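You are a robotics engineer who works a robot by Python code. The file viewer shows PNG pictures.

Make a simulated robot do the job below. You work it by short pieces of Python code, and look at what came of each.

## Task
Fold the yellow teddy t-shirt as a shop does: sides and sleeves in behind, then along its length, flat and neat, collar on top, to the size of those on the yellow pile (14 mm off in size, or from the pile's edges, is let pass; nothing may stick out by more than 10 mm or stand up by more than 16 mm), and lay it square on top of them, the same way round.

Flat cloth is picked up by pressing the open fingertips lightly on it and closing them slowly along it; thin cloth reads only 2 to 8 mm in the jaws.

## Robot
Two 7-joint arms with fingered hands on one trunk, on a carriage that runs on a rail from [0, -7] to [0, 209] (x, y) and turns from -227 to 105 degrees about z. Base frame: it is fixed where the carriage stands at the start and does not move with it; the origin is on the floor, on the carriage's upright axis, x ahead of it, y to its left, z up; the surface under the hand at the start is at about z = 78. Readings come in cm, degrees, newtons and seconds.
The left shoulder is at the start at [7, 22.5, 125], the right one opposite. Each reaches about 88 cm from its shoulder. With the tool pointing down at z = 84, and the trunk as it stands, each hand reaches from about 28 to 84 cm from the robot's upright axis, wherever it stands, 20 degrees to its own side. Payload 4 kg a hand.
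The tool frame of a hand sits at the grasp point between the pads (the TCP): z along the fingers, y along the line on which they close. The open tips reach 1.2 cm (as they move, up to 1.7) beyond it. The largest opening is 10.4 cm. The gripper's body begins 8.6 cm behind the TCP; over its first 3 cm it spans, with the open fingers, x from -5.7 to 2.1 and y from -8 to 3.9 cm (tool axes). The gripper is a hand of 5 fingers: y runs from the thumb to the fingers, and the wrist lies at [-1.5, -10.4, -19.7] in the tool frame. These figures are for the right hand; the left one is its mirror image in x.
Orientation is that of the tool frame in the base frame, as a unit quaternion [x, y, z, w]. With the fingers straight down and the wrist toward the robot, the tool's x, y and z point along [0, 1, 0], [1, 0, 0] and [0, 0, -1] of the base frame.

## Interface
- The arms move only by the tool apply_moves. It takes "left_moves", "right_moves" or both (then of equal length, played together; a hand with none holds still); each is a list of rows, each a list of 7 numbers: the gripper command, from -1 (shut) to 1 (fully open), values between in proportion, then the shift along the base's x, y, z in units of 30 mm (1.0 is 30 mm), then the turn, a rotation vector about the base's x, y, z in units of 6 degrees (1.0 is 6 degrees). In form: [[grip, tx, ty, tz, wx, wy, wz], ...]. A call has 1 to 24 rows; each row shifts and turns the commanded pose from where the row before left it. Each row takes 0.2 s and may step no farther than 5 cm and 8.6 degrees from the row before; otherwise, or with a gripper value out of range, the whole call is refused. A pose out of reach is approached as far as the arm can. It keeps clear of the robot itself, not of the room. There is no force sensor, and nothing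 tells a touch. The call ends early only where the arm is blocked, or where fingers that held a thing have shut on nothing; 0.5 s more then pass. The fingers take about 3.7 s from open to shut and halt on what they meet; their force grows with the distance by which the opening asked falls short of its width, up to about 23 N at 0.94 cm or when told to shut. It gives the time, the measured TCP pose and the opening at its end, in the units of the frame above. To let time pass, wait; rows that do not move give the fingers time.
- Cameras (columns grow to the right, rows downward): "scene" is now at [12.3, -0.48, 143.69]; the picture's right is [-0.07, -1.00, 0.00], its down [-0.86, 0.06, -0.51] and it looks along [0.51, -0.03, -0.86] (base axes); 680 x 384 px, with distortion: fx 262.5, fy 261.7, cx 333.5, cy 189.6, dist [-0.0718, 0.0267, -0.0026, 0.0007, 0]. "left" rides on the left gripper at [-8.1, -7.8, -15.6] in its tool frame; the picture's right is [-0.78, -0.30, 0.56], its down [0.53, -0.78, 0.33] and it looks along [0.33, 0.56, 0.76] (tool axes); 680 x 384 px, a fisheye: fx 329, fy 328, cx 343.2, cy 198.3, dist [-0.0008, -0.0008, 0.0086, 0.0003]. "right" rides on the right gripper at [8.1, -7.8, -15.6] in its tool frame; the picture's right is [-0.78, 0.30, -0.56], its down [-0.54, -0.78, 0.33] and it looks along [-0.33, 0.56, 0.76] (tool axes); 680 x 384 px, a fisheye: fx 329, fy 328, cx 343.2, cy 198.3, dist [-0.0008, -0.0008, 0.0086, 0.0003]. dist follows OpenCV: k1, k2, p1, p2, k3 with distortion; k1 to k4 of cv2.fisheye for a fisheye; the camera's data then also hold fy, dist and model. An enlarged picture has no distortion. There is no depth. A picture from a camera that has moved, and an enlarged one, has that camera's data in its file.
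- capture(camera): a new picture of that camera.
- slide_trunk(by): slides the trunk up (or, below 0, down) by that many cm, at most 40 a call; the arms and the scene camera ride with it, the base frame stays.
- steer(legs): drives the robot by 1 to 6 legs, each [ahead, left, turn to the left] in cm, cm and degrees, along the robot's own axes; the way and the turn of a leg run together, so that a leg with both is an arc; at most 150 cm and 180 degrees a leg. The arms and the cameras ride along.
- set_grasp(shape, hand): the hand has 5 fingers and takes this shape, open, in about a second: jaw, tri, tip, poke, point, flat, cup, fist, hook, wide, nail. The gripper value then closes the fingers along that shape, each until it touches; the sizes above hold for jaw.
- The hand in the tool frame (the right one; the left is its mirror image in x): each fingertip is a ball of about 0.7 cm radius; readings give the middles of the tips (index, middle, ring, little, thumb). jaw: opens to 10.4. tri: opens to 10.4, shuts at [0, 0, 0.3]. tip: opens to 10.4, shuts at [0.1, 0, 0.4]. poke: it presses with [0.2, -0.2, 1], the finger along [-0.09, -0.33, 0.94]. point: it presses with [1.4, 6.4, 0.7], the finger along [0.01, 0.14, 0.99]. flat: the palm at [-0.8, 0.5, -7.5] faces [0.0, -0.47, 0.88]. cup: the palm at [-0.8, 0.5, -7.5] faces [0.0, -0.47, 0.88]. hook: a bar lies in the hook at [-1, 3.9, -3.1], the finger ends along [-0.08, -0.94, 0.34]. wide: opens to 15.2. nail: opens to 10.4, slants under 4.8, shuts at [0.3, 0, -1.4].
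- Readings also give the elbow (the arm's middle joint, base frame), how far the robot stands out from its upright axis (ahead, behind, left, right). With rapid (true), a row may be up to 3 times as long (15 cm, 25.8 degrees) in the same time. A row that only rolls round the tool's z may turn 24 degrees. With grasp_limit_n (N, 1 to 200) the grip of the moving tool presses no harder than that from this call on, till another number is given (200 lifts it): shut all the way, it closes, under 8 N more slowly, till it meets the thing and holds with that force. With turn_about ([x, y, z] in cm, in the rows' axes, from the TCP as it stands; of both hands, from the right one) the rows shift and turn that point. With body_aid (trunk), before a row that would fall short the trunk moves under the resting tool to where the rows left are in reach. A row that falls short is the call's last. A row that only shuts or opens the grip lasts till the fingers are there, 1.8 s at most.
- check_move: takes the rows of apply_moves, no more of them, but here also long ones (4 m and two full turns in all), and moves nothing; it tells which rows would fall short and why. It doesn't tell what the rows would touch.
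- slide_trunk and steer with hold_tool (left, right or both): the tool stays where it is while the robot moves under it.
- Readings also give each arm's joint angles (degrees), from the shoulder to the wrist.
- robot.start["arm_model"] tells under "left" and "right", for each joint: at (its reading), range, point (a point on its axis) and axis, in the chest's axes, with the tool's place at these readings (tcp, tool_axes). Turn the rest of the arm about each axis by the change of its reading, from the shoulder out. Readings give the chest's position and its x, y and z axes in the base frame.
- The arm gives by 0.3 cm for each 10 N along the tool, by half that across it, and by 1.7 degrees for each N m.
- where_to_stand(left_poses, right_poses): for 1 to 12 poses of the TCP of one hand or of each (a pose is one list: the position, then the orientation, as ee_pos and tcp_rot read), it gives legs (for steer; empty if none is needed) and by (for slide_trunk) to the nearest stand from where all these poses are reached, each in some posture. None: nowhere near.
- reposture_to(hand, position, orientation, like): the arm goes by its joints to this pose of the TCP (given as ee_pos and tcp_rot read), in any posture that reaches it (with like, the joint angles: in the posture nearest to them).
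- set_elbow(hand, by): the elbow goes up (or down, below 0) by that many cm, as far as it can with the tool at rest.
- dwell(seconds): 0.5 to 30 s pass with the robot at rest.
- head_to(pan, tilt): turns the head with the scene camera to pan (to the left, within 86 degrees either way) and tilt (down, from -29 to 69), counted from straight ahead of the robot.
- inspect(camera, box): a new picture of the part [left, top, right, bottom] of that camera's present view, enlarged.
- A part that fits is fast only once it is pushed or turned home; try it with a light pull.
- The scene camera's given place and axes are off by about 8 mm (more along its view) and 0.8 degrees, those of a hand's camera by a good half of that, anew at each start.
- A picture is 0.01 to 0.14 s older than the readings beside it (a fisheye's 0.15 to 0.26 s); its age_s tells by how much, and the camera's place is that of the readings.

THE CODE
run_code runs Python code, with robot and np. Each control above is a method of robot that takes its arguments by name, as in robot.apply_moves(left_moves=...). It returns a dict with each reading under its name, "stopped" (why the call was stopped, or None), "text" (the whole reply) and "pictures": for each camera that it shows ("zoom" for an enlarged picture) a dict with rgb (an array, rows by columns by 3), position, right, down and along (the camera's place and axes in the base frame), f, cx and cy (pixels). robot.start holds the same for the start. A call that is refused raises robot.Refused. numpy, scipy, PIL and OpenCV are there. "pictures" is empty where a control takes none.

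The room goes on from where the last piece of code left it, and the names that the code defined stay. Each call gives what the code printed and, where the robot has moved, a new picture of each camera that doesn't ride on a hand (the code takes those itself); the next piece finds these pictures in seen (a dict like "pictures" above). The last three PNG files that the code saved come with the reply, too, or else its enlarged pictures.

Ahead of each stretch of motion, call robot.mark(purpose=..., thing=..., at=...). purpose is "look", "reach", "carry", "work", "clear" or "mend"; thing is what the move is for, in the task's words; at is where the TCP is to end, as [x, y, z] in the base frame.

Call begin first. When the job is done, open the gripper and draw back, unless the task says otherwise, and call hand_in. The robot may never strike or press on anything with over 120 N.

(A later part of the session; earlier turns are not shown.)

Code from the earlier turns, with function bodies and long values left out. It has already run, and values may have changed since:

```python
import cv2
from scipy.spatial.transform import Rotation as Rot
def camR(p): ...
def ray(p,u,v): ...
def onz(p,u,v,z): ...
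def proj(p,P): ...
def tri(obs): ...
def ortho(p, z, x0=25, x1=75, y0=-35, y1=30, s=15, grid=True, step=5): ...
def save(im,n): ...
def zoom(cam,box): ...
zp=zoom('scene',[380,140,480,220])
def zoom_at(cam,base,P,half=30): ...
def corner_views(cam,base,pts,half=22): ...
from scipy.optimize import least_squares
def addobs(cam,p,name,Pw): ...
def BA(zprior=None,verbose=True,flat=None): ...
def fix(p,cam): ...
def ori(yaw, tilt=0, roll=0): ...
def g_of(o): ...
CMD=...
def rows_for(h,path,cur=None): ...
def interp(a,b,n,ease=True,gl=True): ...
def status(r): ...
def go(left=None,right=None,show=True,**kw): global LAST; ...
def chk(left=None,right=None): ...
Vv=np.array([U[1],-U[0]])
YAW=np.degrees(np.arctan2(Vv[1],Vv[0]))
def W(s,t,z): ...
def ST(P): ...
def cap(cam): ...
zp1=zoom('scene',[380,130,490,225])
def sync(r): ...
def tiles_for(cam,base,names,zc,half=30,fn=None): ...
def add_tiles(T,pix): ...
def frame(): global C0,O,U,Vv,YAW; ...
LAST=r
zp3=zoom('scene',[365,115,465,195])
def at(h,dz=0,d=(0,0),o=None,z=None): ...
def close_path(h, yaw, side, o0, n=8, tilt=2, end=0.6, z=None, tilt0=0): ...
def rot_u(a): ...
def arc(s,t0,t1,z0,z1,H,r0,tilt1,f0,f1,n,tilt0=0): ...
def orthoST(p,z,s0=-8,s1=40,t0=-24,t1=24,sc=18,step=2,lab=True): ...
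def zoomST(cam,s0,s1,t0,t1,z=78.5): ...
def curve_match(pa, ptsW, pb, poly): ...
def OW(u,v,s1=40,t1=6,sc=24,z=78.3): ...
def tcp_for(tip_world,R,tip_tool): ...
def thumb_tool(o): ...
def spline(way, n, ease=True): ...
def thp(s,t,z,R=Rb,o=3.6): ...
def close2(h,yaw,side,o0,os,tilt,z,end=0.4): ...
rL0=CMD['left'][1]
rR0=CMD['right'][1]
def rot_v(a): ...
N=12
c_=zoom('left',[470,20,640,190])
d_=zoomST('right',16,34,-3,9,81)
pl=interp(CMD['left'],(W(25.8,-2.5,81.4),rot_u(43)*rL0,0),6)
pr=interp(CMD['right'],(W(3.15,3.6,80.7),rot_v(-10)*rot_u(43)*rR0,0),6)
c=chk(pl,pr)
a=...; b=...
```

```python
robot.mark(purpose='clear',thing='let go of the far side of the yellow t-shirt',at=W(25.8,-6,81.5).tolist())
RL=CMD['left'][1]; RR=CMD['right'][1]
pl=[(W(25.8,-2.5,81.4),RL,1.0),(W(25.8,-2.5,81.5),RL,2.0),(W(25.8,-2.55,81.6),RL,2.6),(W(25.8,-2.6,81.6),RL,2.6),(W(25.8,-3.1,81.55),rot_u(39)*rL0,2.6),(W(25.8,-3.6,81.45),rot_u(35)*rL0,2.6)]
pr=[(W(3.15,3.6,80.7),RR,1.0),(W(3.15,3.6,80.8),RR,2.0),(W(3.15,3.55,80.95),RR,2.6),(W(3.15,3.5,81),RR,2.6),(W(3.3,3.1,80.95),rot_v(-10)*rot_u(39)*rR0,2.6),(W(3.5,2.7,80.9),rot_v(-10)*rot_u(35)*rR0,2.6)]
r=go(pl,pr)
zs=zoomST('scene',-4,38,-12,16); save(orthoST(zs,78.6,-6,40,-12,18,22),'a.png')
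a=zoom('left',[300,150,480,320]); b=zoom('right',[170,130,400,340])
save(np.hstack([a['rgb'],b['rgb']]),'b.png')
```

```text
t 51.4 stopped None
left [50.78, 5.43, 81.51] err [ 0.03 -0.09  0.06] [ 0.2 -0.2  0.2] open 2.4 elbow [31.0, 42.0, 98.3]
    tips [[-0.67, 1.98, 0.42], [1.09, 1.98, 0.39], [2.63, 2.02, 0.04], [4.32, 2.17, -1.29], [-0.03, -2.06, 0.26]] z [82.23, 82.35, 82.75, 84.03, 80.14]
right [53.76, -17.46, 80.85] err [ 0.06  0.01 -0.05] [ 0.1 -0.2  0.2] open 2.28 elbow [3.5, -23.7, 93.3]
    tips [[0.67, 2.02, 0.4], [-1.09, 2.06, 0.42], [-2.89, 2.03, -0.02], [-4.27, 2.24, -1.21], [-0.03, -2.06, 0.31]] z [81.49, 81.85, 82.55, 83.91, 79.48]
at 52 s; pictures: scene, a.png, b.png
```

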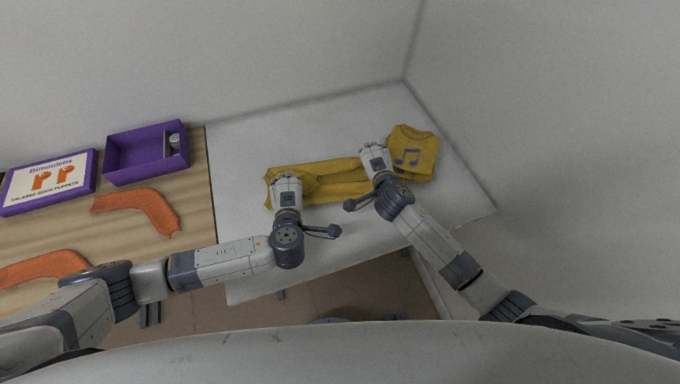

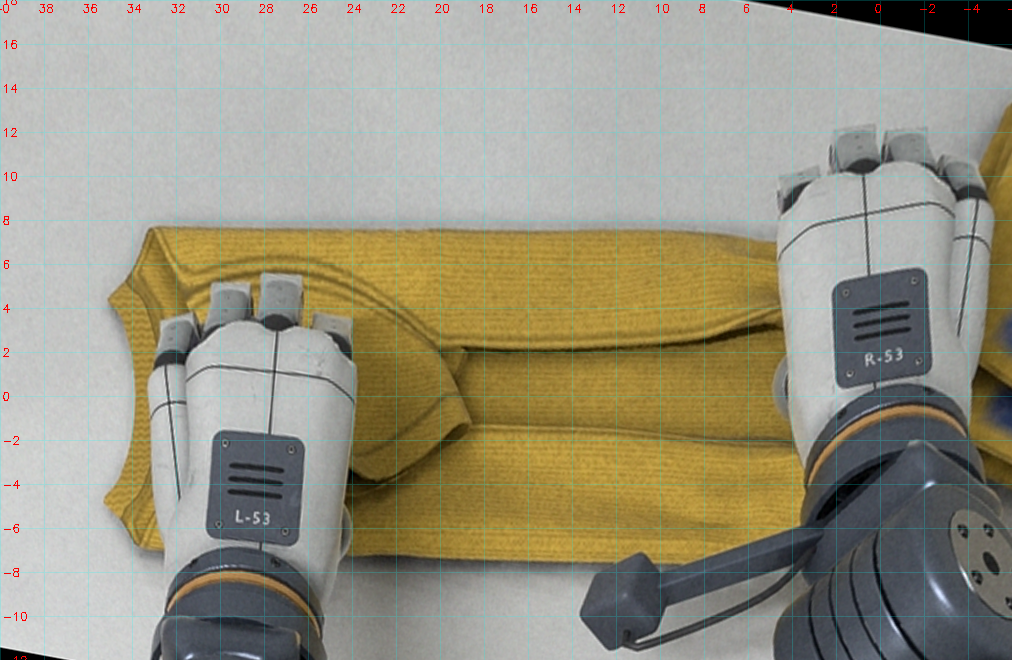

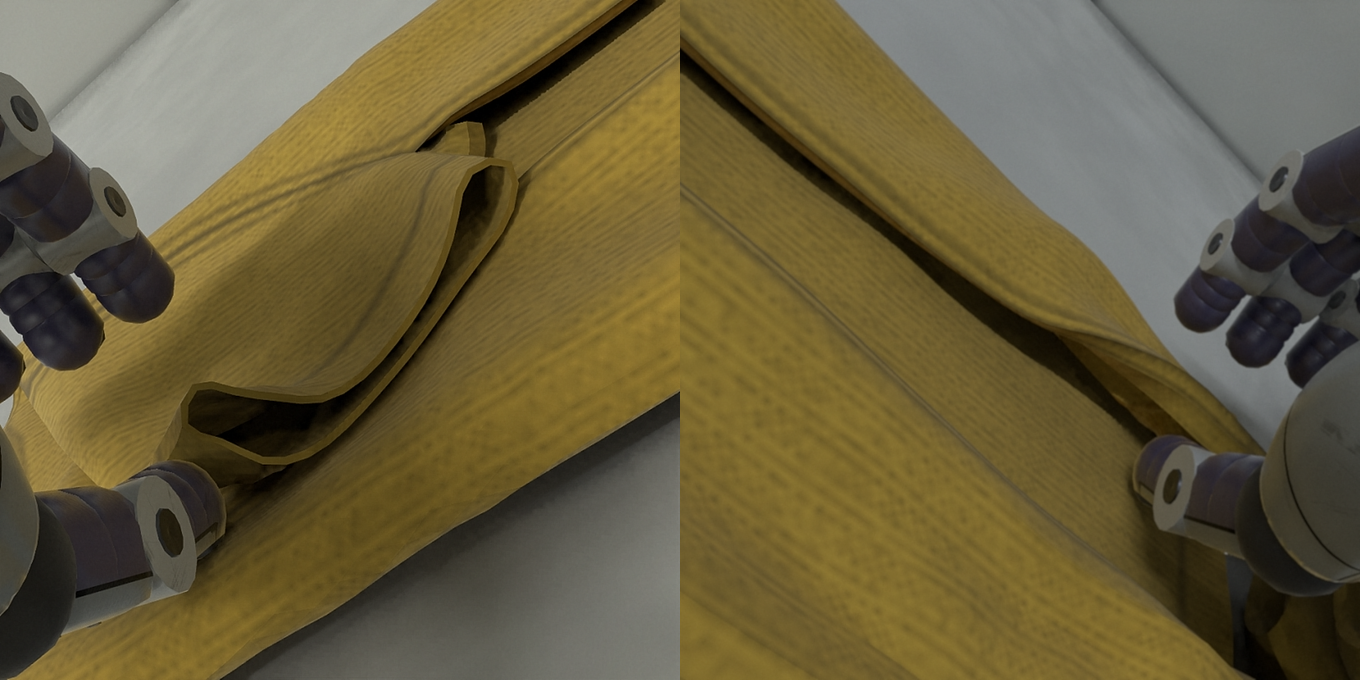

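```python
a=zoomST('left',-1,10,0,8,79.3); b=zoomST('right',-1,9,2,8,79.3)
save(np.hstack([a['rgb'],b['rgb']]),'b.png')
def mark_pts(p,pts_,col=(0,255,255)):
    im=p['rgb'].copy()
    for P in pts_:
        uv=proj(p,W(*P))[0]; cv2.circle(im,(int(uv[0]),int(uv[1])),2,col,-1); cv2.putText(im,'%g,%g'%P[:2],(int(uv[0])+3,int(uv[1])-3),0,.35,col,1)
    return im
G=[(s,t,79.5) for s in(0,3,6,9) for t in(3,5,7)]
save(np.hstack([mark_pts(a,G),mark_pts(b,G)]),'c.png')
```

```text
at 52 s; pictures: b.png, c.png
```

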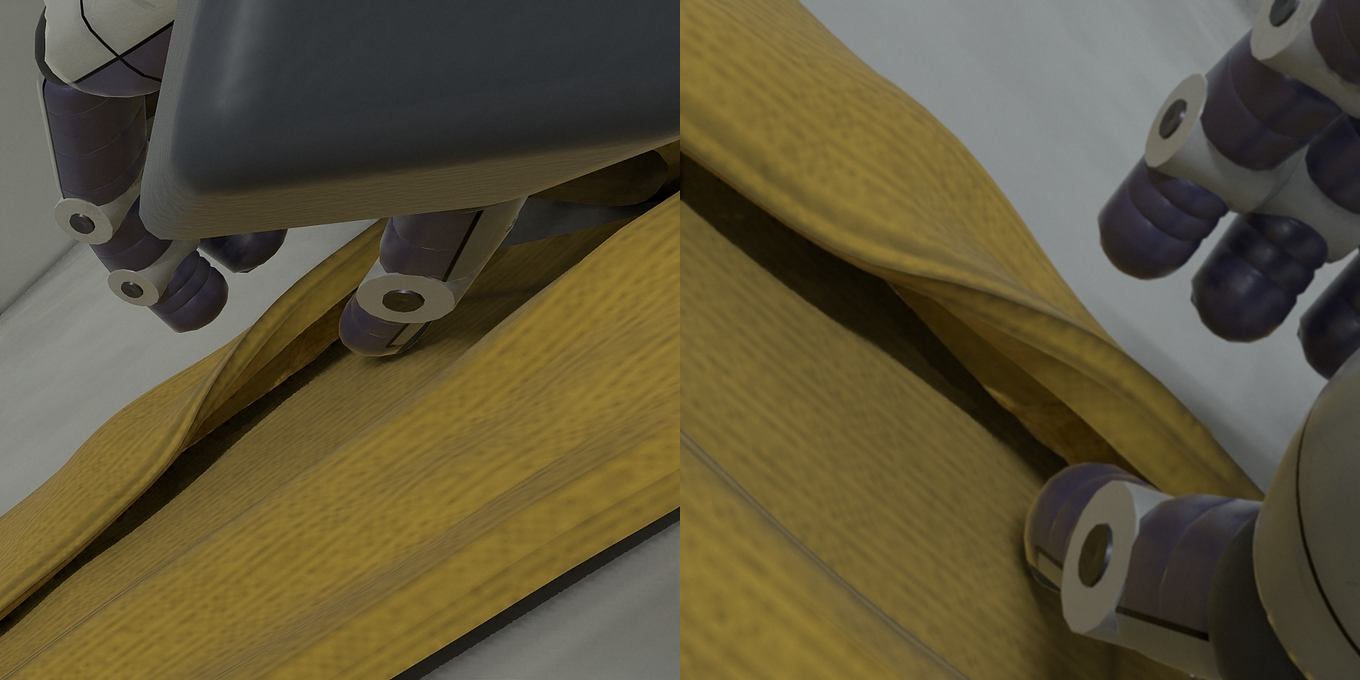

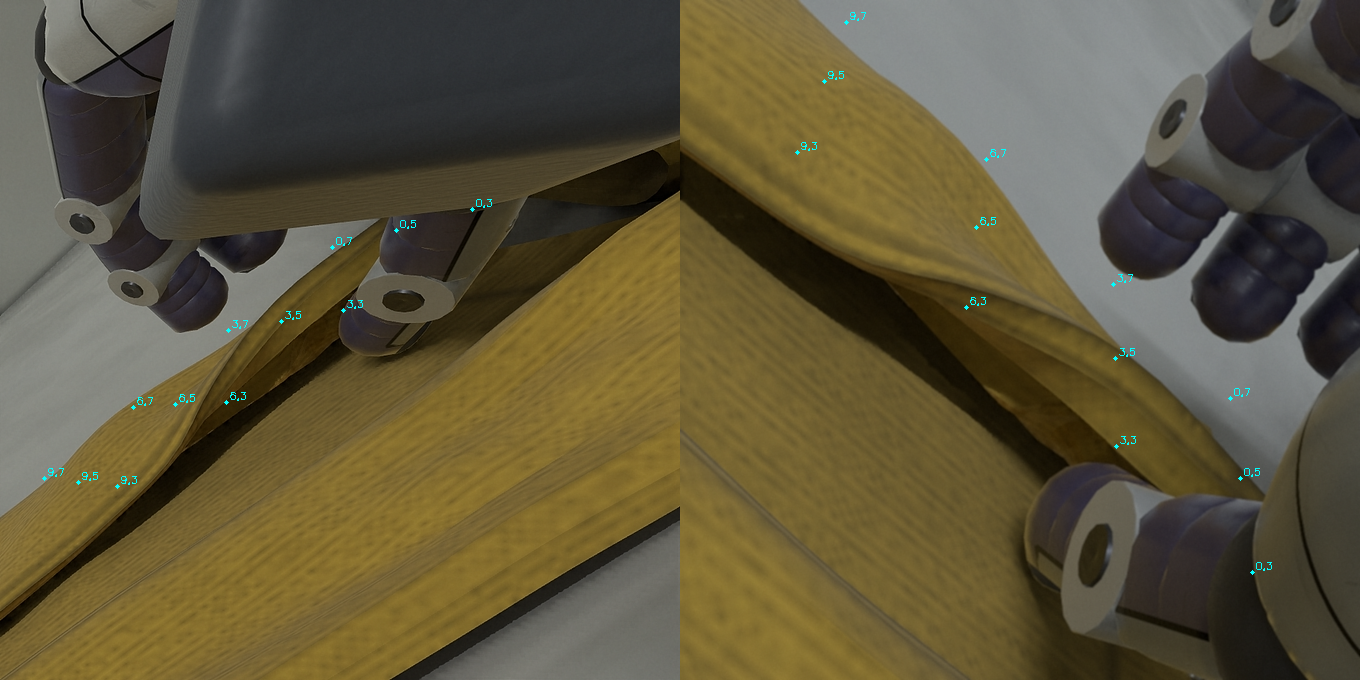

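```python
def idx_pose(s,t,z,R,o=2.6,h='right'):
    return (tcp_for(W(s,t,z),R,np.array([0.63 if h=='right' else -0.63,o/2+0.72,0.4])),R,o)
Ra=rot_v(-6)*rot_u(12)*rR0; Rb_=rot_v(-6)*rot_u(-2)*rR0; Rc=rot_v(-12)*rot_u(-2)*rR0
pr=spline([tuple(CMD['right']),idx_pose(3.7,6.0,81.3,Ra),idx_pose(3.5,6.4,80.1,Rb_)],6)
pr+=[idx_pose(3.5,5.6,79.95,Rb_),idx_pose(3.55,4.7,79.9,Rb_),idx_pose(3.6,3.8,79.85,Rb_),idx_pose(3.9,2.9,79.8,rot_v(-9)*rot_u(-2)*rR0),idx_pose(4.4,2.0,79.8,Rc),idx_pose(4.9,1.2,80.1,Rc),idx_pose(5.3,0.4,81.5,Rc),idx_pose(5.4,-0.5,83.5,Rc),idx_pose(5.2,-1.5,85.5,Rc)]
pl=spline([tuple(CMD['left']),(W(25.8,-4.8,81.2),rot_u(24)*rL0,2.6),(W(25.8,-6,80.9),rot_u(10)*rL0,2.6)],6,ease=False)
pl+=[(W(25.8,t,z),rot_u(8)*rL0,2.6) for t,z in((-6.8,80.8),(-7.6,80.8),(-8.4,81.2),(-8.8,82.5),(-8.8,84.3),(-8.5,86),(-8,87.5),(-7.5,88.5),(-7,89))]
c=chk(pl,pr)
if 'every row is in reach' in c['text']:
    robot.mark(purpose='work',thing='stroke the far edge of the yellow t-shirt flat',at=pr[-1][0].tolist())
    r=go(pl,pr); print(r['stands out'])
    zs=zoomST('scene',-4,38,-12,16); save(orthoST(zs,78.6,-6,40,-12,18,22),'a.png')
    save(np.vstack([cap('left')['rgb'],cap('right')['rgb']]),'c.png')
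```

```text
every row is in reach
left fingertips at the last pose, as now bent (base frame): [[49.2, 4.9, 88.8], [49.6, 6.5, 88.8], [49.9, 8.1, 89.3], [50.3, 9.6, 90.5], [45.3, 6.4, 88.4]]
right fingertips at the last pose, as now bent (base frame): [[49.8, -15.2, 85.5], [49.6, -16.9, 85.8], [49.6, -18.5, 86.6], [49.7, -19.7, 88.0], [45.7, -15.4, 85.9]]
t 55.0 stopped None
left [47.35, 5.92, 88.97] err [-0.03 -0.1  -0.03] [ 0.3 -0.2  0.1] open 2.4 elbow [35.2, 41.5, 101.5]
    tips [[-0.67, 1.98, 0.42], [1.09, 1.98, 0.39], [2.63, 2.02, 0.04], [4.32, 2.17, -1.29], [-0.03, -2.06, 0.26]] z [88.79, 88.85, 89.22, 90.59, 88.46]
right [47.78, -15.48, 86.09] err [ 0.01  0.01 -0.06] [ 0.3  0.  -0.1] open 2.28 elbow [12.4, -27.7, 97.3]
    tips [[0.67, 2.02, 0.4], [-1.09, 2.06, 0.42], [-2.89, 2.03, -0.02], [-4.27, 2.24, -1.21], [-0.03, -2.06, 0.31]] z [85.44, 85.77, 86.56, 87.99, 85.92]
[59.0, 69.0, 215.0, 43.0]
at 55 s; pictures: scene, a.png, c.png
```

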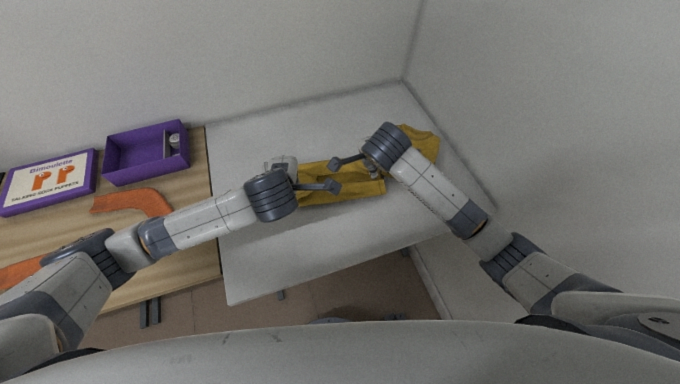

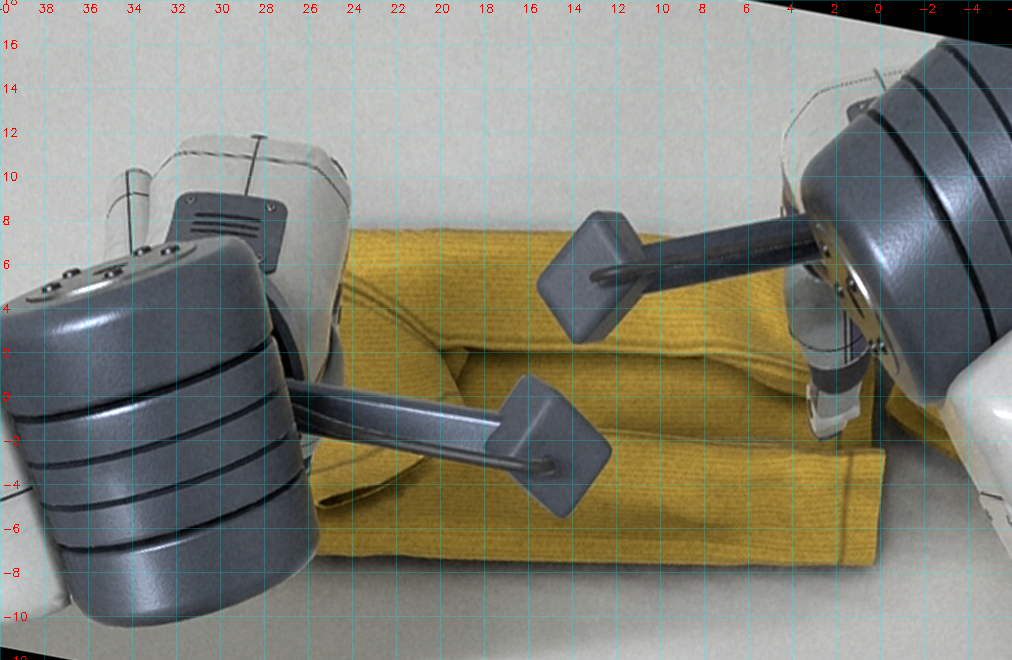

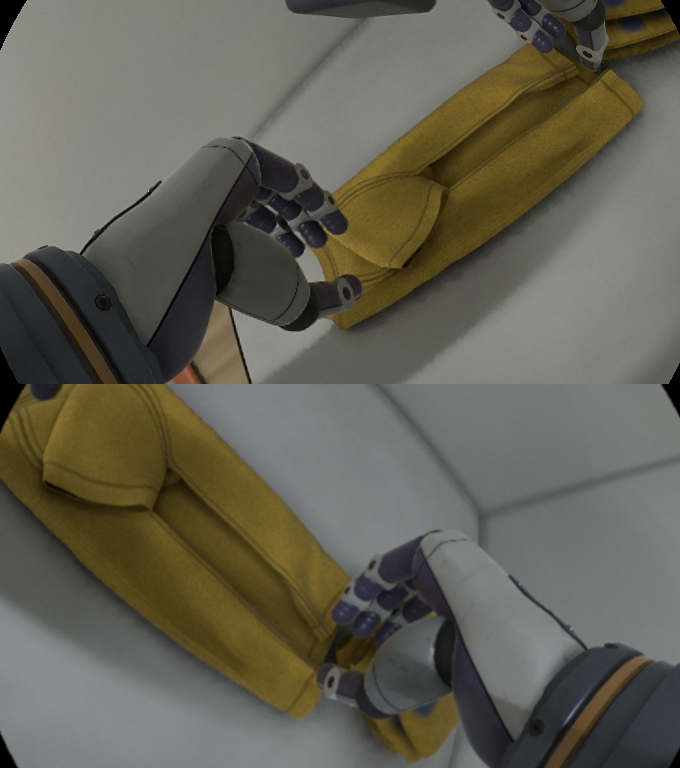

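```python
a=zoomST('left',-2,36,-9,9,78.8); b=zoomST('right',-2,30,-9,9,78.8)
save(np.vstack([orthoST(a,78.7,-5,39,-10,10,24),orthoST(b,78.7,-5,39,-10,10,24)]),'a.png')
a2=zoomST('left',-2,10,-8,9,78.8); b2=zoomST('right',-2,10,-8,9,78.8)
save(np.hstack([a2['rgb'],b2['rgb']]),'b.png')
```

```text
at 55 s; pictures: a.png, b.png
```

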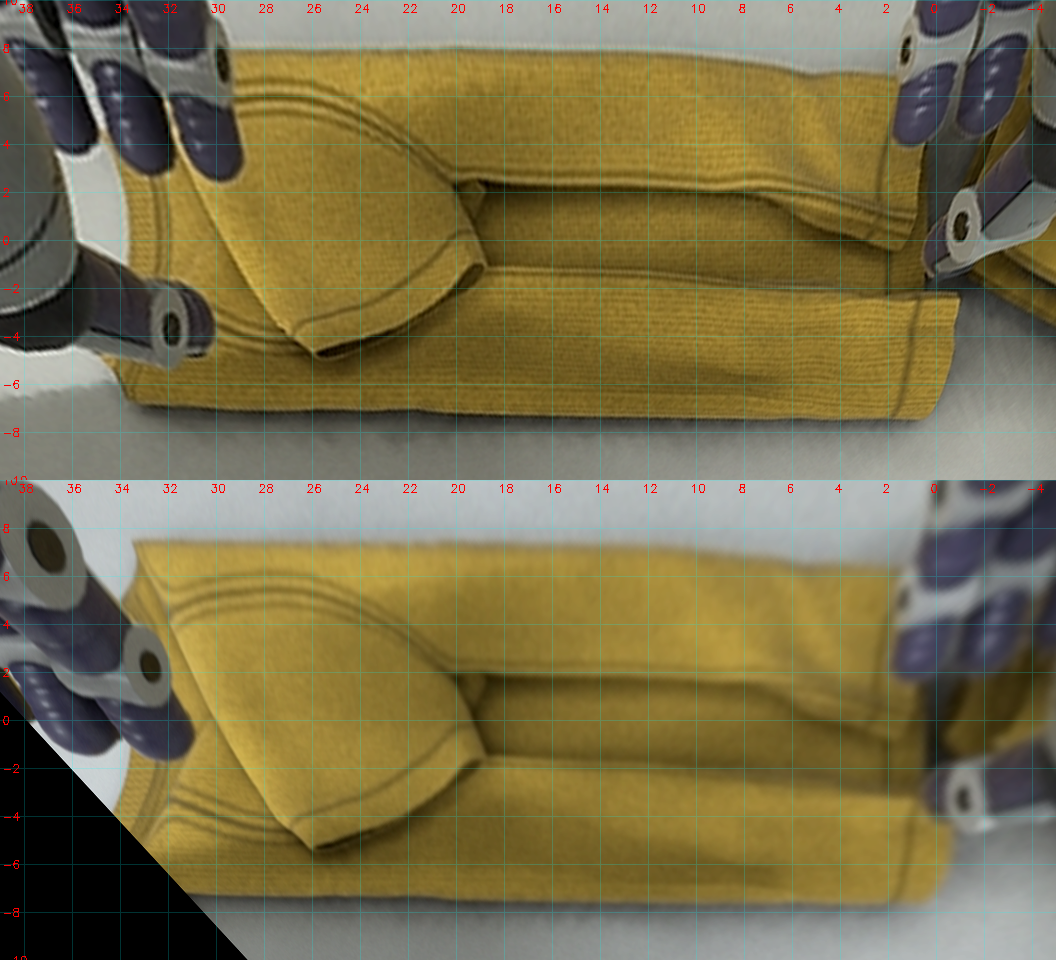

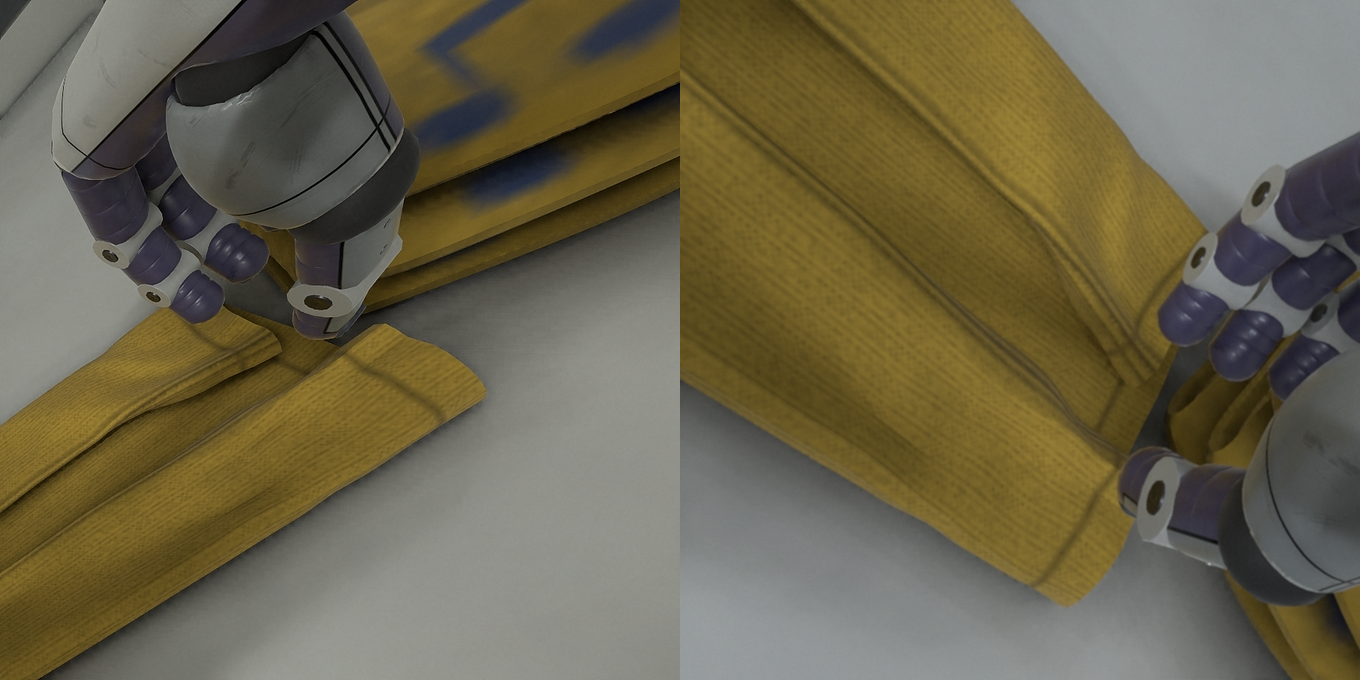

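```python
T=Rot.from_quat(r['right_tcp_rot']); P0=np.array(r['right_ee_pos'])
for n,ua,ub in (('DIP',(153,296),(520,258)),('PIP',(110,257),(583,192)),('thumbIP',(319,302),(476,497))):
    X,e=tri([(a2,*ua),(b2,*ub)]); print(n,T.inv().apply(X-P0).round(2),np.round(e,2))
# pile outline in strip coordinates
s3=fix(zp3,'scene'); s1_=fix(zp1,'scene'); s0_=fix(zp,'scene')
for n,u1,u3 in (('fl',(240,78),(203,80)),('tipL',(283,73),(250,60)),('tipR',(394,114),(381,81)),('fr',(436,152),(436,113))):
    X,e=tri([(s1_,*u1),(s3,*u3)]); print(n,X.round(2),np.round(e,2),ST(X).round(1))
save(orthoST(s3,82.3,-22,4,-10,18,26),'a.png')
def pose7(p,R): return [*map(float,p),*map(float,R.as_quat())]
RLs=ori(YAW-75,-2); RRs=ori(YAW+80,3)
Lq=[pose7(W(1.5,5.3,79.2),RLs),pose7(W(17,5.5,93),ori(YAW-85,15)),pose7(W(31,5.5,81.5),ori(YAW-90,35))]
Rq=[pose7(W(1.5,-6,79.2),RRs),pose7(W(17,-5.5,93),ori(YAW+85,-15)),pose7(W(31,-5.5,81.5),ori(YAW+90,-35))]
w=robot.where_to_stand(left_poses=Lq,right_poses=Rq); print(w['text'])
def Wp(a,b,z): # pile frame: a along its axis from the near edge's middle, b to the left
    h=np.radians(-29); return np.array([45.5+a*np.cos(h)-b*np.sin(h),-26.9+a*np.sin(h)+b*np.cos(h),z])
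Lq2=[pose7(W(18,0,79.8),ori(YAW-90,-25)),pose7(Wp(17,0,101),ori(-29,0)),pose7(Wp(8,0,93),ori(-29,20)),pose7(Wp(1,0,84),ori(-29,35))]
w=robot.where_to_stand(left_poses=Lq2); print(w['text'])
w=robot.where_to_stand(left_poses=Lq+Lq2,right_poses=Rq); print(w['text'])
```

```text
DIP [ 2.2   2.07 -2.11] [0.05 0.05]
PIP [ 2.33  2.91 -4.17] [0.07 0.07]
thumbIP [ 1.45 -3.25 -2.33] [0.03 0.03]
fl [ 64.27 -28.97  80.07] [0.12 0.12] [-6.3 14.8]
tipL [ 62.8  -31.35  82.43] [0.02 0.02] [-8.9 13.7]
tipR [ 57.28 -37.81  83.76] [0.03 0.03] [-16.1   9.2]
fr [ 53.58 -39.65  83.92] [0.06 0.06] [-18.5   5.8]
legs: [[0.55, -2.21, 0.0]]
by: -20.0
legs: [[4.31, -16.2, 0.0], [0.0, 0.0, -15.0]]
by: 0.0
legs: None
by: None
at 55 s; pictures: scene, a.png
```

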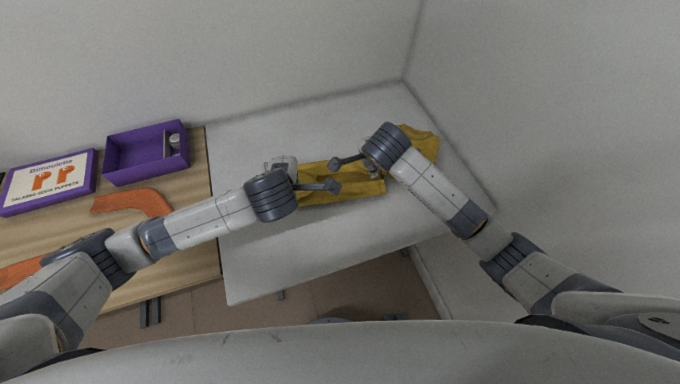

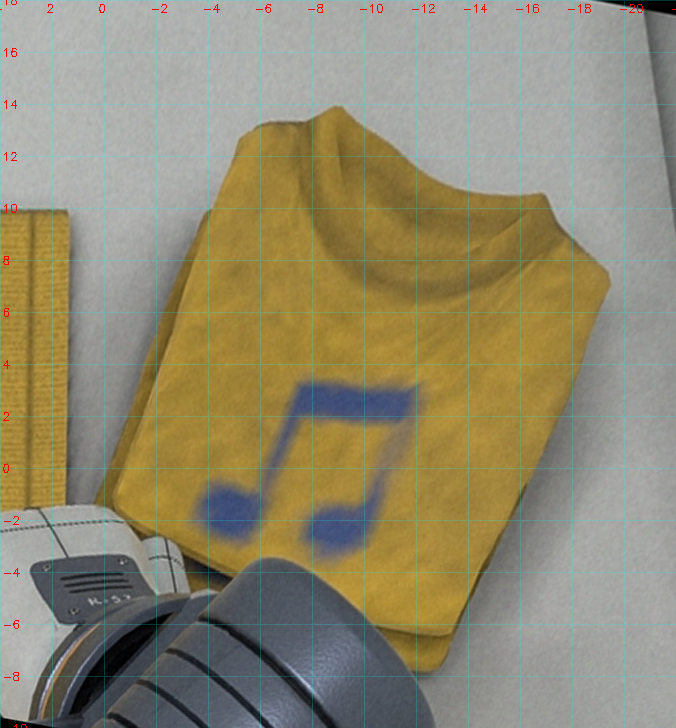

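```python
AM=robot.start['arm_model']
def fk(h,q):
    m=AM[h]; R=np.eye(3); t=np.zeros(3); pts_=[]
    for i in range(7):
        a=np.array(m['axis'][i]);a=a/np.linalg.norm(a); p=np.array(m['point'][i]); pts_.append(R@p+t)
        Ri=Rot.from_rotvec(a*np.radians(q[i]-m['at'][i])).as_matrix()
        t=R@(p-Ri@p)+t; R=R@Ri
    return R@np.array(m['tcp'])+t, R@np.array(m['tool_axes']).T, pts_
def chest(y,hd,z): return np.array([0,y,z]),Rot.from_euler('z',hd,degrees=True).as_matrix()
def swivel(h,pts_):
    S,E,Wr=pts_[1],pts_[3],pts_[5]; n=(Wr-S)/np.linalg.norm(Wr-S); dn=np.array([0,0,-1.])-n*(-n[2]); dn/=np.linalg.norm(dn)
    out=np.cross(n,dn)*(1 if h=='left' else -1); e=E-S
    return np.degrees(np.arctan2(e@out,e@dn))
def ik(h,P,R,stand,sw=None,q0=None):
    c,Rc=chest(*stand); Pc=Rc.T@(P-c); Rt=Rc.T@R.as_matrix(); rg=np.array(AM[h]['range'])
    q0=np.array(LAST[h+'_joint angles']) if q0 is None else q0
    def res(q):
        p,Rm,pp=fk(h,q)
        return np.r_[(p-Pc),np.degrees(Rot.from_matrix(Rm@Rt.T).as_rotvec())*.5,0.004*(swivel(h,pp)-(sw if sw is not None else 50))]
    s=least_squares(res,np.clip(q0,rg[:,0]+3.1,rg[:,1]-3.1),bounds=(rg[:,0]+3,rg[:,1]-3),max_nfev=60)
    p,Rm,pp=fk(h,s.x)
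    return s.x,np.linalg.norm(s.fun[:6]),Rc@pp[3]+c,swivel(h,pp),np.linalg.norm(pp[5]-pp[1])
for h in('left','right'):
    for rr in (robot.start,LAST):
        p,Rm,pp=fk(h,rr[h+'_joint angles']); print(h,rr[h+'_joint angles'],round(swivel(h,pp),1))
def test(stand,poses,h,sw=50):
    q=None
    for P,R in poses:
        q,e,El,s_,d=ik(h,P,R,stand,sw,q); print('  ',h,'err %.2f'%e,'dist %.1f'%d,'sw %.0f'%s_,'elbow',El.round(0),q.round(0))
LP=[(W(1.5,5.3,79.2),ori(YAW-80,-2)),(W(17,5.5,92),ori(YAW-85,15)),(W(31,5.5,81.5),ori(YAW-90,30))]
RP=[(W(1.5,-6,79.2),ori(YAW+80,3)),(W(17,-5.5,92),ori(YAW+85,-15)),(W(31,-5.5,81.5),ori(YAW+90,-30))]
for st in((12,-15,125),(12,-15,115),(8,-18,117),(9,-25,118)):
    print(st); test(st,LP,'left'); test(st,RP,'right')
```

```text
left [60.2, 52.7, -44.6, 125.6, 53.5, -97.8, 54.7] 64.2
left [37.8, 29.8, -69.4, 121.0, 3.6, -92.7, 72.7] 55.0
right [34.4, 34.8, -38.7, 134.3, 25.9, -107.1, 53.4] 47.0
right [26.0, 23.7, -41.5, 107.4, 8.4, -87.8, 30.5] 38.7
(12, -15, 125)
   left err 0.34 dist 66.0 sw 68 elbow [ 36.  12. 111.] [ 63. -20. -80.  12.  96. -45. -56.]
   left err 0.00 dist 55.4 sw 50 elbow [ 40.  35. 105.] [ 50.  20. -50.  73.  84. -60. -49.]
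   left err 0.00 dist 61.2 sw 50 elbow [ 36.  40. 102.] [ 39.  26. -39.  52. 112. -70. -95.]
   right err 0.00 dist 52.6 sw 50 elbow [ 11. -32. 100.] [ 27.  33. -34.  82.  78. -73. -70.]
   right err 0.00 dist 48.4 sw 50 elbow [ 24. -27. 105.] [ 50.  18. -55.  93.  64. -90. -33.]
   right err 0.00 dist 59.3 sw 50 elbow [ 29. -11. 105.] [ 52. -10. -71.  60.  50. -84. -34.]
(12, -15, 115)
   left err 0.00 dist 63.2 sw 50 elbow [ 40.  17. 101.] [ 63. -10. -61.  41.  67. -60. -35.]
   left err 0.00 dist 53.2 sw 50 elbow [42. 35. 99.] [ 58.  21. -48.  80.  85. -67. -38.]
   left err 0.00 dist 56.6 sw 50 elbow [37. 43. 94.] [ 40.  32. -36.  69. 110. -70. -79.]
   right err 0.00 dist 48.3 sw 50 elbow [ 12. -35.  93.] [ 32.  37. -32.  93.  81. -81. -58.]
   right err 0.00 dist 47.1 sw 50 elbow [ 27. -27.  99.] [ 60.  17. -51.  96.  72. -99. -27.]
   right err 0.00 dist 56.5 sw 50 elbow [ 31. -12.  98.] [ 59.  -9. -66.  70.  54. -96. -29.]
(8, -18, 117)
   left err 0.00 dist 60.0 sw 50 elbow [41. 18. 99.] [ 57.   2. -59.  56.  64. -61. -30.]
   left err 0.00 dist 50.9 sw 50 elbow [42. 34. 99.] [ 51.  29. -43.  86.  86. -68. -40.]
   left err 0.00 dist 56.4 sw 50 elbow [35. 41. 95.] [ 33.  37. -27.  70. 110. -74. -83.]
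   right err 0.00 dist 48.8 sw 50 elbow [ 12. -37.  94.] [ 35.  32. -40.  92.  79. -77. -55.]
   right err 0.00 dist 48.9 sw 50 elbow [ 27. -29. 101.] [ 60.  10. -56.  92.  68. -96. -26.]
   right err 0.00 dist 59.7 sw 50 elbow [ 30. -12. 101.] [ 59. -19. -70.  58.  52. -91. -31.]
(9, -25, 118)
   left err 0.00 dist 58.2 sw 50 elbow [43. 19. 99.] [ 53.  10. -56.  63.  61. -61. -26.]
   left err 0.00 dist 48.7 sw 50 elbow [43. 35. 99.] [ 44.  36. -36.  92.  84. -67. -38.]
   left err 0.00 dist 54.8 sw 50 elbow [36. 41. 95.] [ 22.  41. -16.  75. 109. -73. -82.]
   right err 0.00 dist 52.1 sw 50 elbow [ 11. -36.  96.] [ 42.  25. -48.  83.  80. -76. -60.]
   right err 0.00 dist 51.6 sw 50 elbow [ 24. -27. 103.] [ 61.   2. -59.  84.  68. -94. -32.]
   right err 1.78 dist 59.9 sw 75 elbow [ 29. -14. 107.] [ 70. -20. -90.  57.  73. -77. -29.]
at 55 s; pictures: none, as the robot has not moved
```

```python
def spheres(h,p,R):
    m=1 if h=='right' else -1
    S=[((8.5,-8.5,-16.5),3.2),((4,-9,-18),1.5),((-1.5,-10.4,-19.7),5.6),((-1.5,-6,-14),4),((-1.7,-2,-10),4),((-0.3,1.5,-6.5),2.5),((-3.4,1.5,-6.5),2.5),((0,-3,-6),2.3),((0.3,1.5,-2),1.8),((-3.6,1.5,-2.5),1.8),((0,-2,-1.5),1.5)]
    return [(np.array(p)+R.apply([m*c[0],c[1],c[2]]),rad) for c,rad in S]
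def clear(pl,pr):
    out=[]
    for a_,b_ in zip(pl,pr):
        A_=spheres('left',a_[0],a_[1]);B_=spheres('right',b_[0],b_[1])
        out.append(round(min(np.linalg.norm(x[0]-y[0])-x[1]-y[1] for x in A_ for y in B_),1))
    return out
YL=YAW-86; YR=YAW+86
Lh=(W(1.95,4.7,91.5),ori(YL,-3),3.7); Rh=(W(1.75,-5.9,91.5),ori(YR,5),3.7)
pl=[]
for i in range(1,17):
    t=i/16; f=(1-np.cos(np.pi*t))/2*0.5+0.5*t; g=min(1,t/0.85)
    rv=(Lh[1]*CMD['left'][1].inv()).as_rotvec()
    pl.append((CMD['left'][0]*(1-f)+Lh[0]*f+np.array([*Vv,0])*3*np.sin(np.pi*f),Rot.from_rotvec(rv*g)*CMD['left'][1],3.7))
pr=interp(CMD['right'],Rh,12,ease=False,gl=False); pr+=[pr[-1]]*4
print(clear(pl,pr))
test((12,-15,125),[pl[-1][:2]],'left')
c=chk(pl,pr)
```

```text
[np.float64(0.5), np.float64(0.5), np.float64(1.4), np.float64(2.8), np.float64(4.6), np.float64(6.5), np.float64(7.1), np.float64(6.3), np.float64(5.0), np.float64(3.8), np.float64(3.0), np.float64(2.7), np.float64(2.4), np.float64(2.4), np.float64(2.6), np.float64(2.5)]
   left err 0.00 dist 63.0 sw 50 elbow [ 40.  17. 112.] [ 65. -10. -60.  42.  69. -65. -39.]
every row is in reach
left fingertips at the last pose, as now bent (base frame): [[54.7, -21.3, 91.0], [56.4, -21.4, 91.0], [57.9, -21.6, 91.4], [59.5, -22.0, 92.6], [55.6, -17.3, 91.3]]
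right fingertips at the last pose, as now bent (base frame): [[44.7, -15.8, 91.3], [46.4, -16.2, 91.3], [48.1, -16.5, 91.7], [49.5, -16.8, 92.9], [44.4, -19.9, 91.0]]
at 55 s; pictures: scene
```

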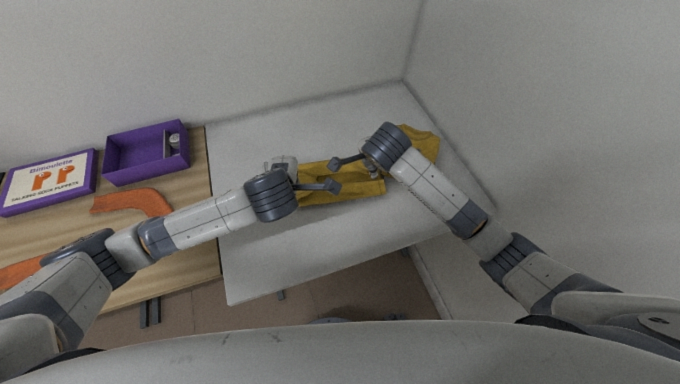

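```python
robot.mark(purpose='reach',thing='hem corners of the yellow t-shirt',at=W(1.95,4.7,79.3).tolist())
r=go(pl,pr); print(r['stands out'])
if not r['stopped']:
    r=robot.slide_trunk(by=-8); LAST=r
    for h in CMD: CMD[h][0]=CMD[h][0]+np.array([0,0,-8.])
    status(r); print(r['chest position'],r['left_joint angles'],r['right_joint angles'])
    save(np.vstack([cap('left')['rgb'],cap('right')['rgb']]),'c.png')
    a=zoomST('left',-4,10,-9,9,78.8); b=zoomST('right',-4,10,-9,9,78.8)
    save(np.hstack([orthoST(a,78.7,-5,12,-10,10,32),orthoST(b,78.7,-5,12,-10,10,32)]),'a.png')
```

```text
t 58.7 stopped None
left [55.35, -19.34, 91.53] err [-0.1  -0.05  0.03] [-0.1 -0.2 -0.1] open 3.54 elbow [41.8, 17.8, 114.5]
    tips [[-0.71, 2.57, 0.39], [1.06, 2.67, 0.36], [2.72, 2.63, 0.06], [4.34, 2.82, -1.27], [0.05, -2.56, 0.32]] z [91.01, 91.04, 91.35, 92.67, 91.34]
right [44.92, -17.85, 91.54] err [-0.02  0.08  0.04] [ 0.4 -0.2 -0.1] open 3.51 elbow [12.7, -36.4, 104.8]
    tips [[0.55, 2.57, 0.37], [-1.12, 2.55, 0.36], [-2.82, 2.55, -0.04], [-4.33, 2.82, -1.22], [0.0, -2.64, 0.3]] z [91.41, 91.42, 91.83, 93.03, 90.99]
[68.0, 69.0, 215.0, 51.0]
t 60.3 stopped None
left [55.31, -19.34, 83.58] err [-0.14 -0.05  0.08] [-0.3 -0.3 -0.1] open 3.54 elbow [41.8, 17.8, 106.5]
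    tips [[-0.71, 2.57, 0.39], [1.06, 2.67, 0.36], [2.72, 2.63, 0.06], [4.34, 2.82, -1.27], [0.05, -2.56, 0.32]] z [83.06, 83.1, 83.41, 84.74, 83.38]
right [44.9, -17.85, 83.65] err [-0.04  0.08  0.15] [ 0.3 -0.3 -0.1] open 3.51 elbow [12.7, -36.4, 96.9]
    tips [[0.55, 2.57, 0.37], [-1.12, 2.55, 0.36], [-2.82, 2.55, -0.04], [-4.33, 2.82, -1.22], [0.0, -2.64, 0.3]] z [83.52, 83.53, 83.94, 85.14, 83.11]
[-0.02, 11.91, 117.13] [70.7, -6.8, -76.4, 43.5, 85.1, -57.8, -37.2] [38.0, 39.8, -37.0, 91.7, 89.6, -81.5, -62.0]
at 60 s; pictures: scene, c.png, a.png
```

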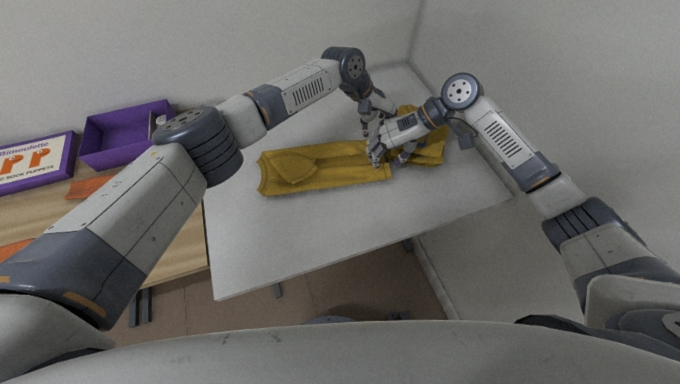

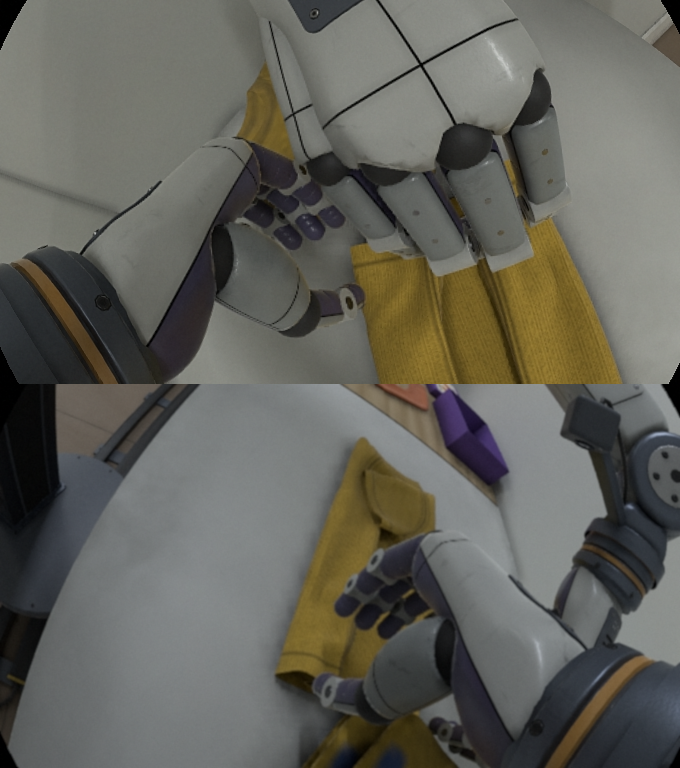

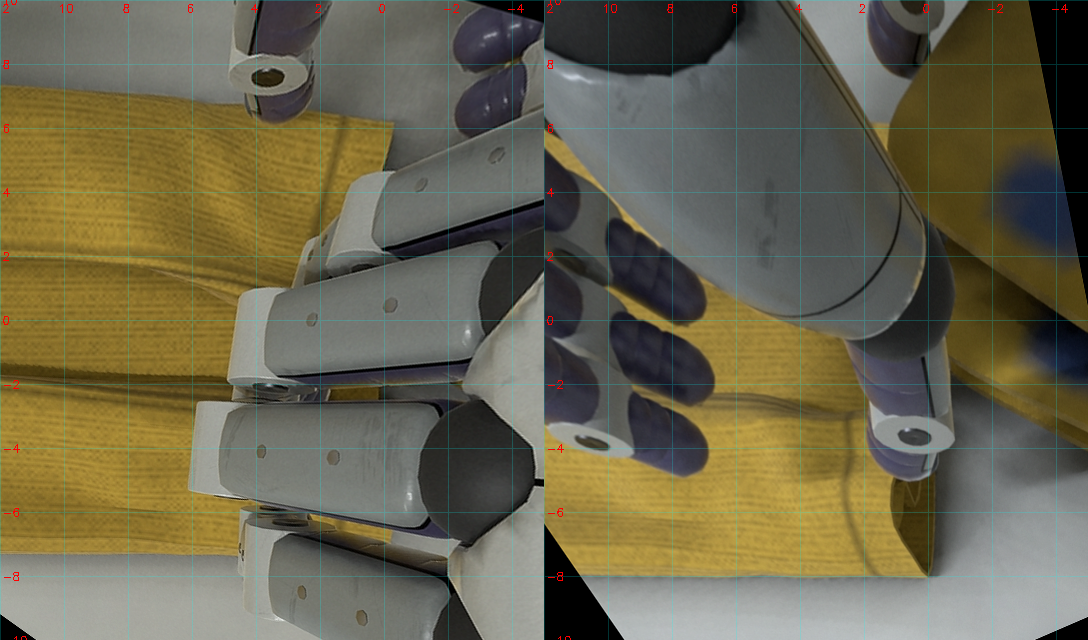

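```python
b=fix(zoom('right',[255,240,365,340]),'right'); sc=zoomST('scene',-3,8,-10,0,79)
G=[(s,t,78.2) for s in(-1,0,1,2) for t in(-8,-7,-6,-5)]
save(np.hstack([mark_pts(b,G),cv2.copyMakeBorder(mark_pts(sc,G),0,680-sc['rgb'].shape[0],0,0,0)]),'a.png')
zs=zoomST('scene',-4,38,-12,12); save(orthoST(zs,78.6,-6,40,-12,12,24),'b.png')
```

```text
at 60 s; pictures: a.png, b.png
```

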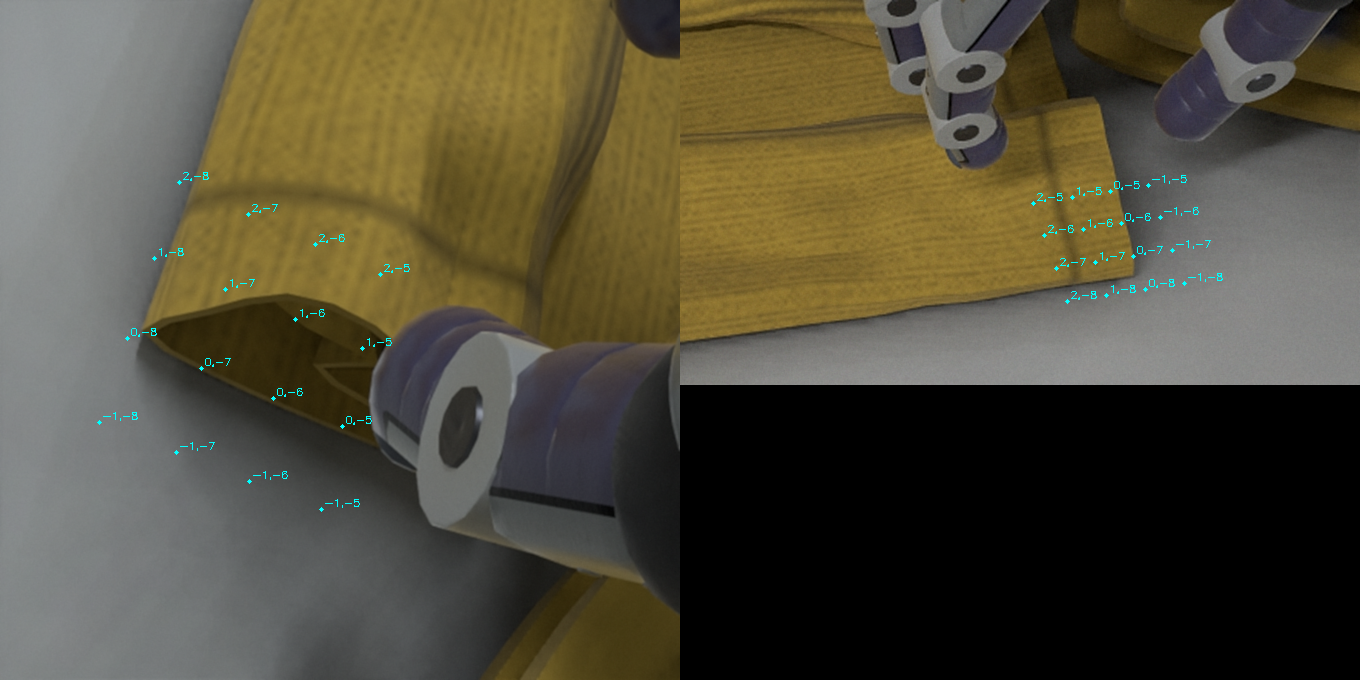

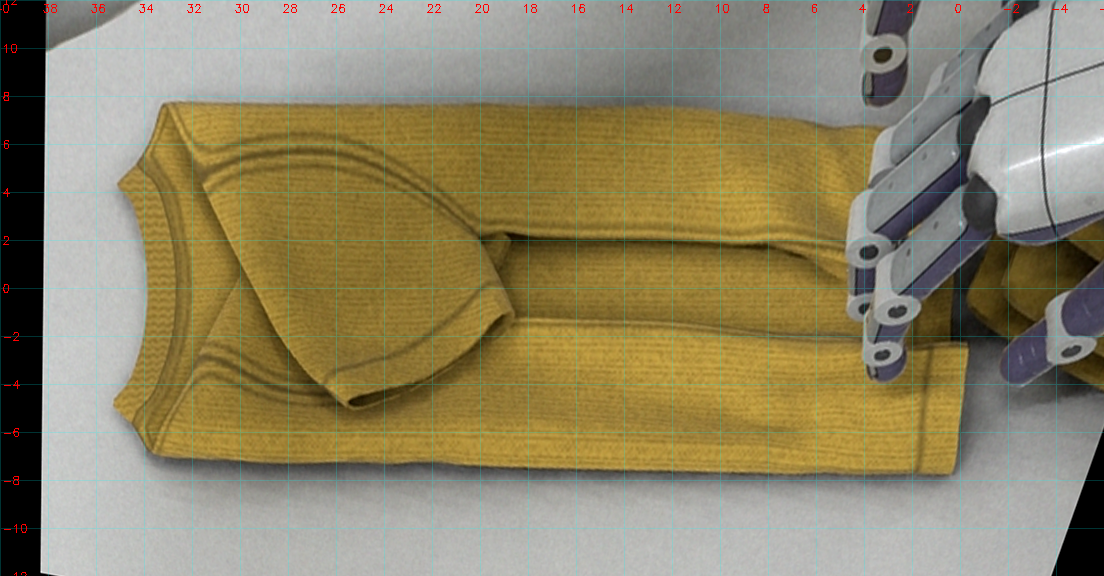

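```python
Ld=(W(1.9,4.6,79.2),ori(YL,-3),3.7); Rd=(W(1.8,-5.5,79.2),ori(YR,5),3.7)
pl=interp(CMD['left'],Ld,6); pr=interp(CMD['right'],Rd,6); print(clear(pl,pr))
c=chk(pl,pr)
if 'every row is in reach' in c['text']:
    r=go(pl,pr); print(r['stands out'],r['chest position'])
    a=zoom('left',[250,170,450,340]); b=zoom('right',[260,180,460,350]); save(np.hstack([a['rgb'],b['rgb']]),'a.png')
    save(zoomST('scene',-5,9,-10,9,79.5)['rgb'],'b.png')
```

```text
[np.float64(2.5), np.float64(2.4), np.float64(2.3), np.float64(2.1), np.float64(2.1), np.float64(2.0)]
every row is in reach
left fingertips at the last pose, as now bent (base frame): [[54.5, -21.8, 78.7], [56.2, -22.1, 78.7], [57.8, -22.2, 79.1], [59.3, -22.6, 80.3], [55.5, -16.8, 79.0]]
right fingertips at the last pose, as now bent (base frame): [[45.3, -15.2, 79.1], [46.9, -15.6, 79.1], [48.6, -16.0, 79.5], [50.1, -16.2, 80.7], [44.7, -20.5, 78.7]]
t 62.1 stopped None
left [55.21, -19.39, 79.36] err [-0.14 -0.06  0.16] [-0.4 -0.3 -0.1] open 3.6 elbow [41.0, 16.8, 105.7]
    tips [[-0.71, 2.57, 0.39], [1.06, 2.67, 0.36], [2.72, 2.63, 0.06], [4.34, 2.82, -1.27], [0.11, -2.6, 0.32]] z [78.85, 78.88, 79.2, 80.52, 79.16]
right [45.32, -17.88, 79.48] err [-0.02  0.06  0.28] [ 0.3 -0.4 -0.2] open 3.54 elbow [12.6, -35.4, 95.6]
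    tips [[0.55, 2.57, 0.37], [-1.12, 2.55, 0.36], [-2.82, 2.55, -0.04], [-4.33, 2.82, -1.22], [0.0, -2.64, 0.3]] z [79.35, 79.37, 79.77, 80.98, 78.94]
[68.0, 69.0, 215.0, 50.0] [-0.02, 11.93, 117.09]
at 62 s; pictures: scene, a.png, b.png
```

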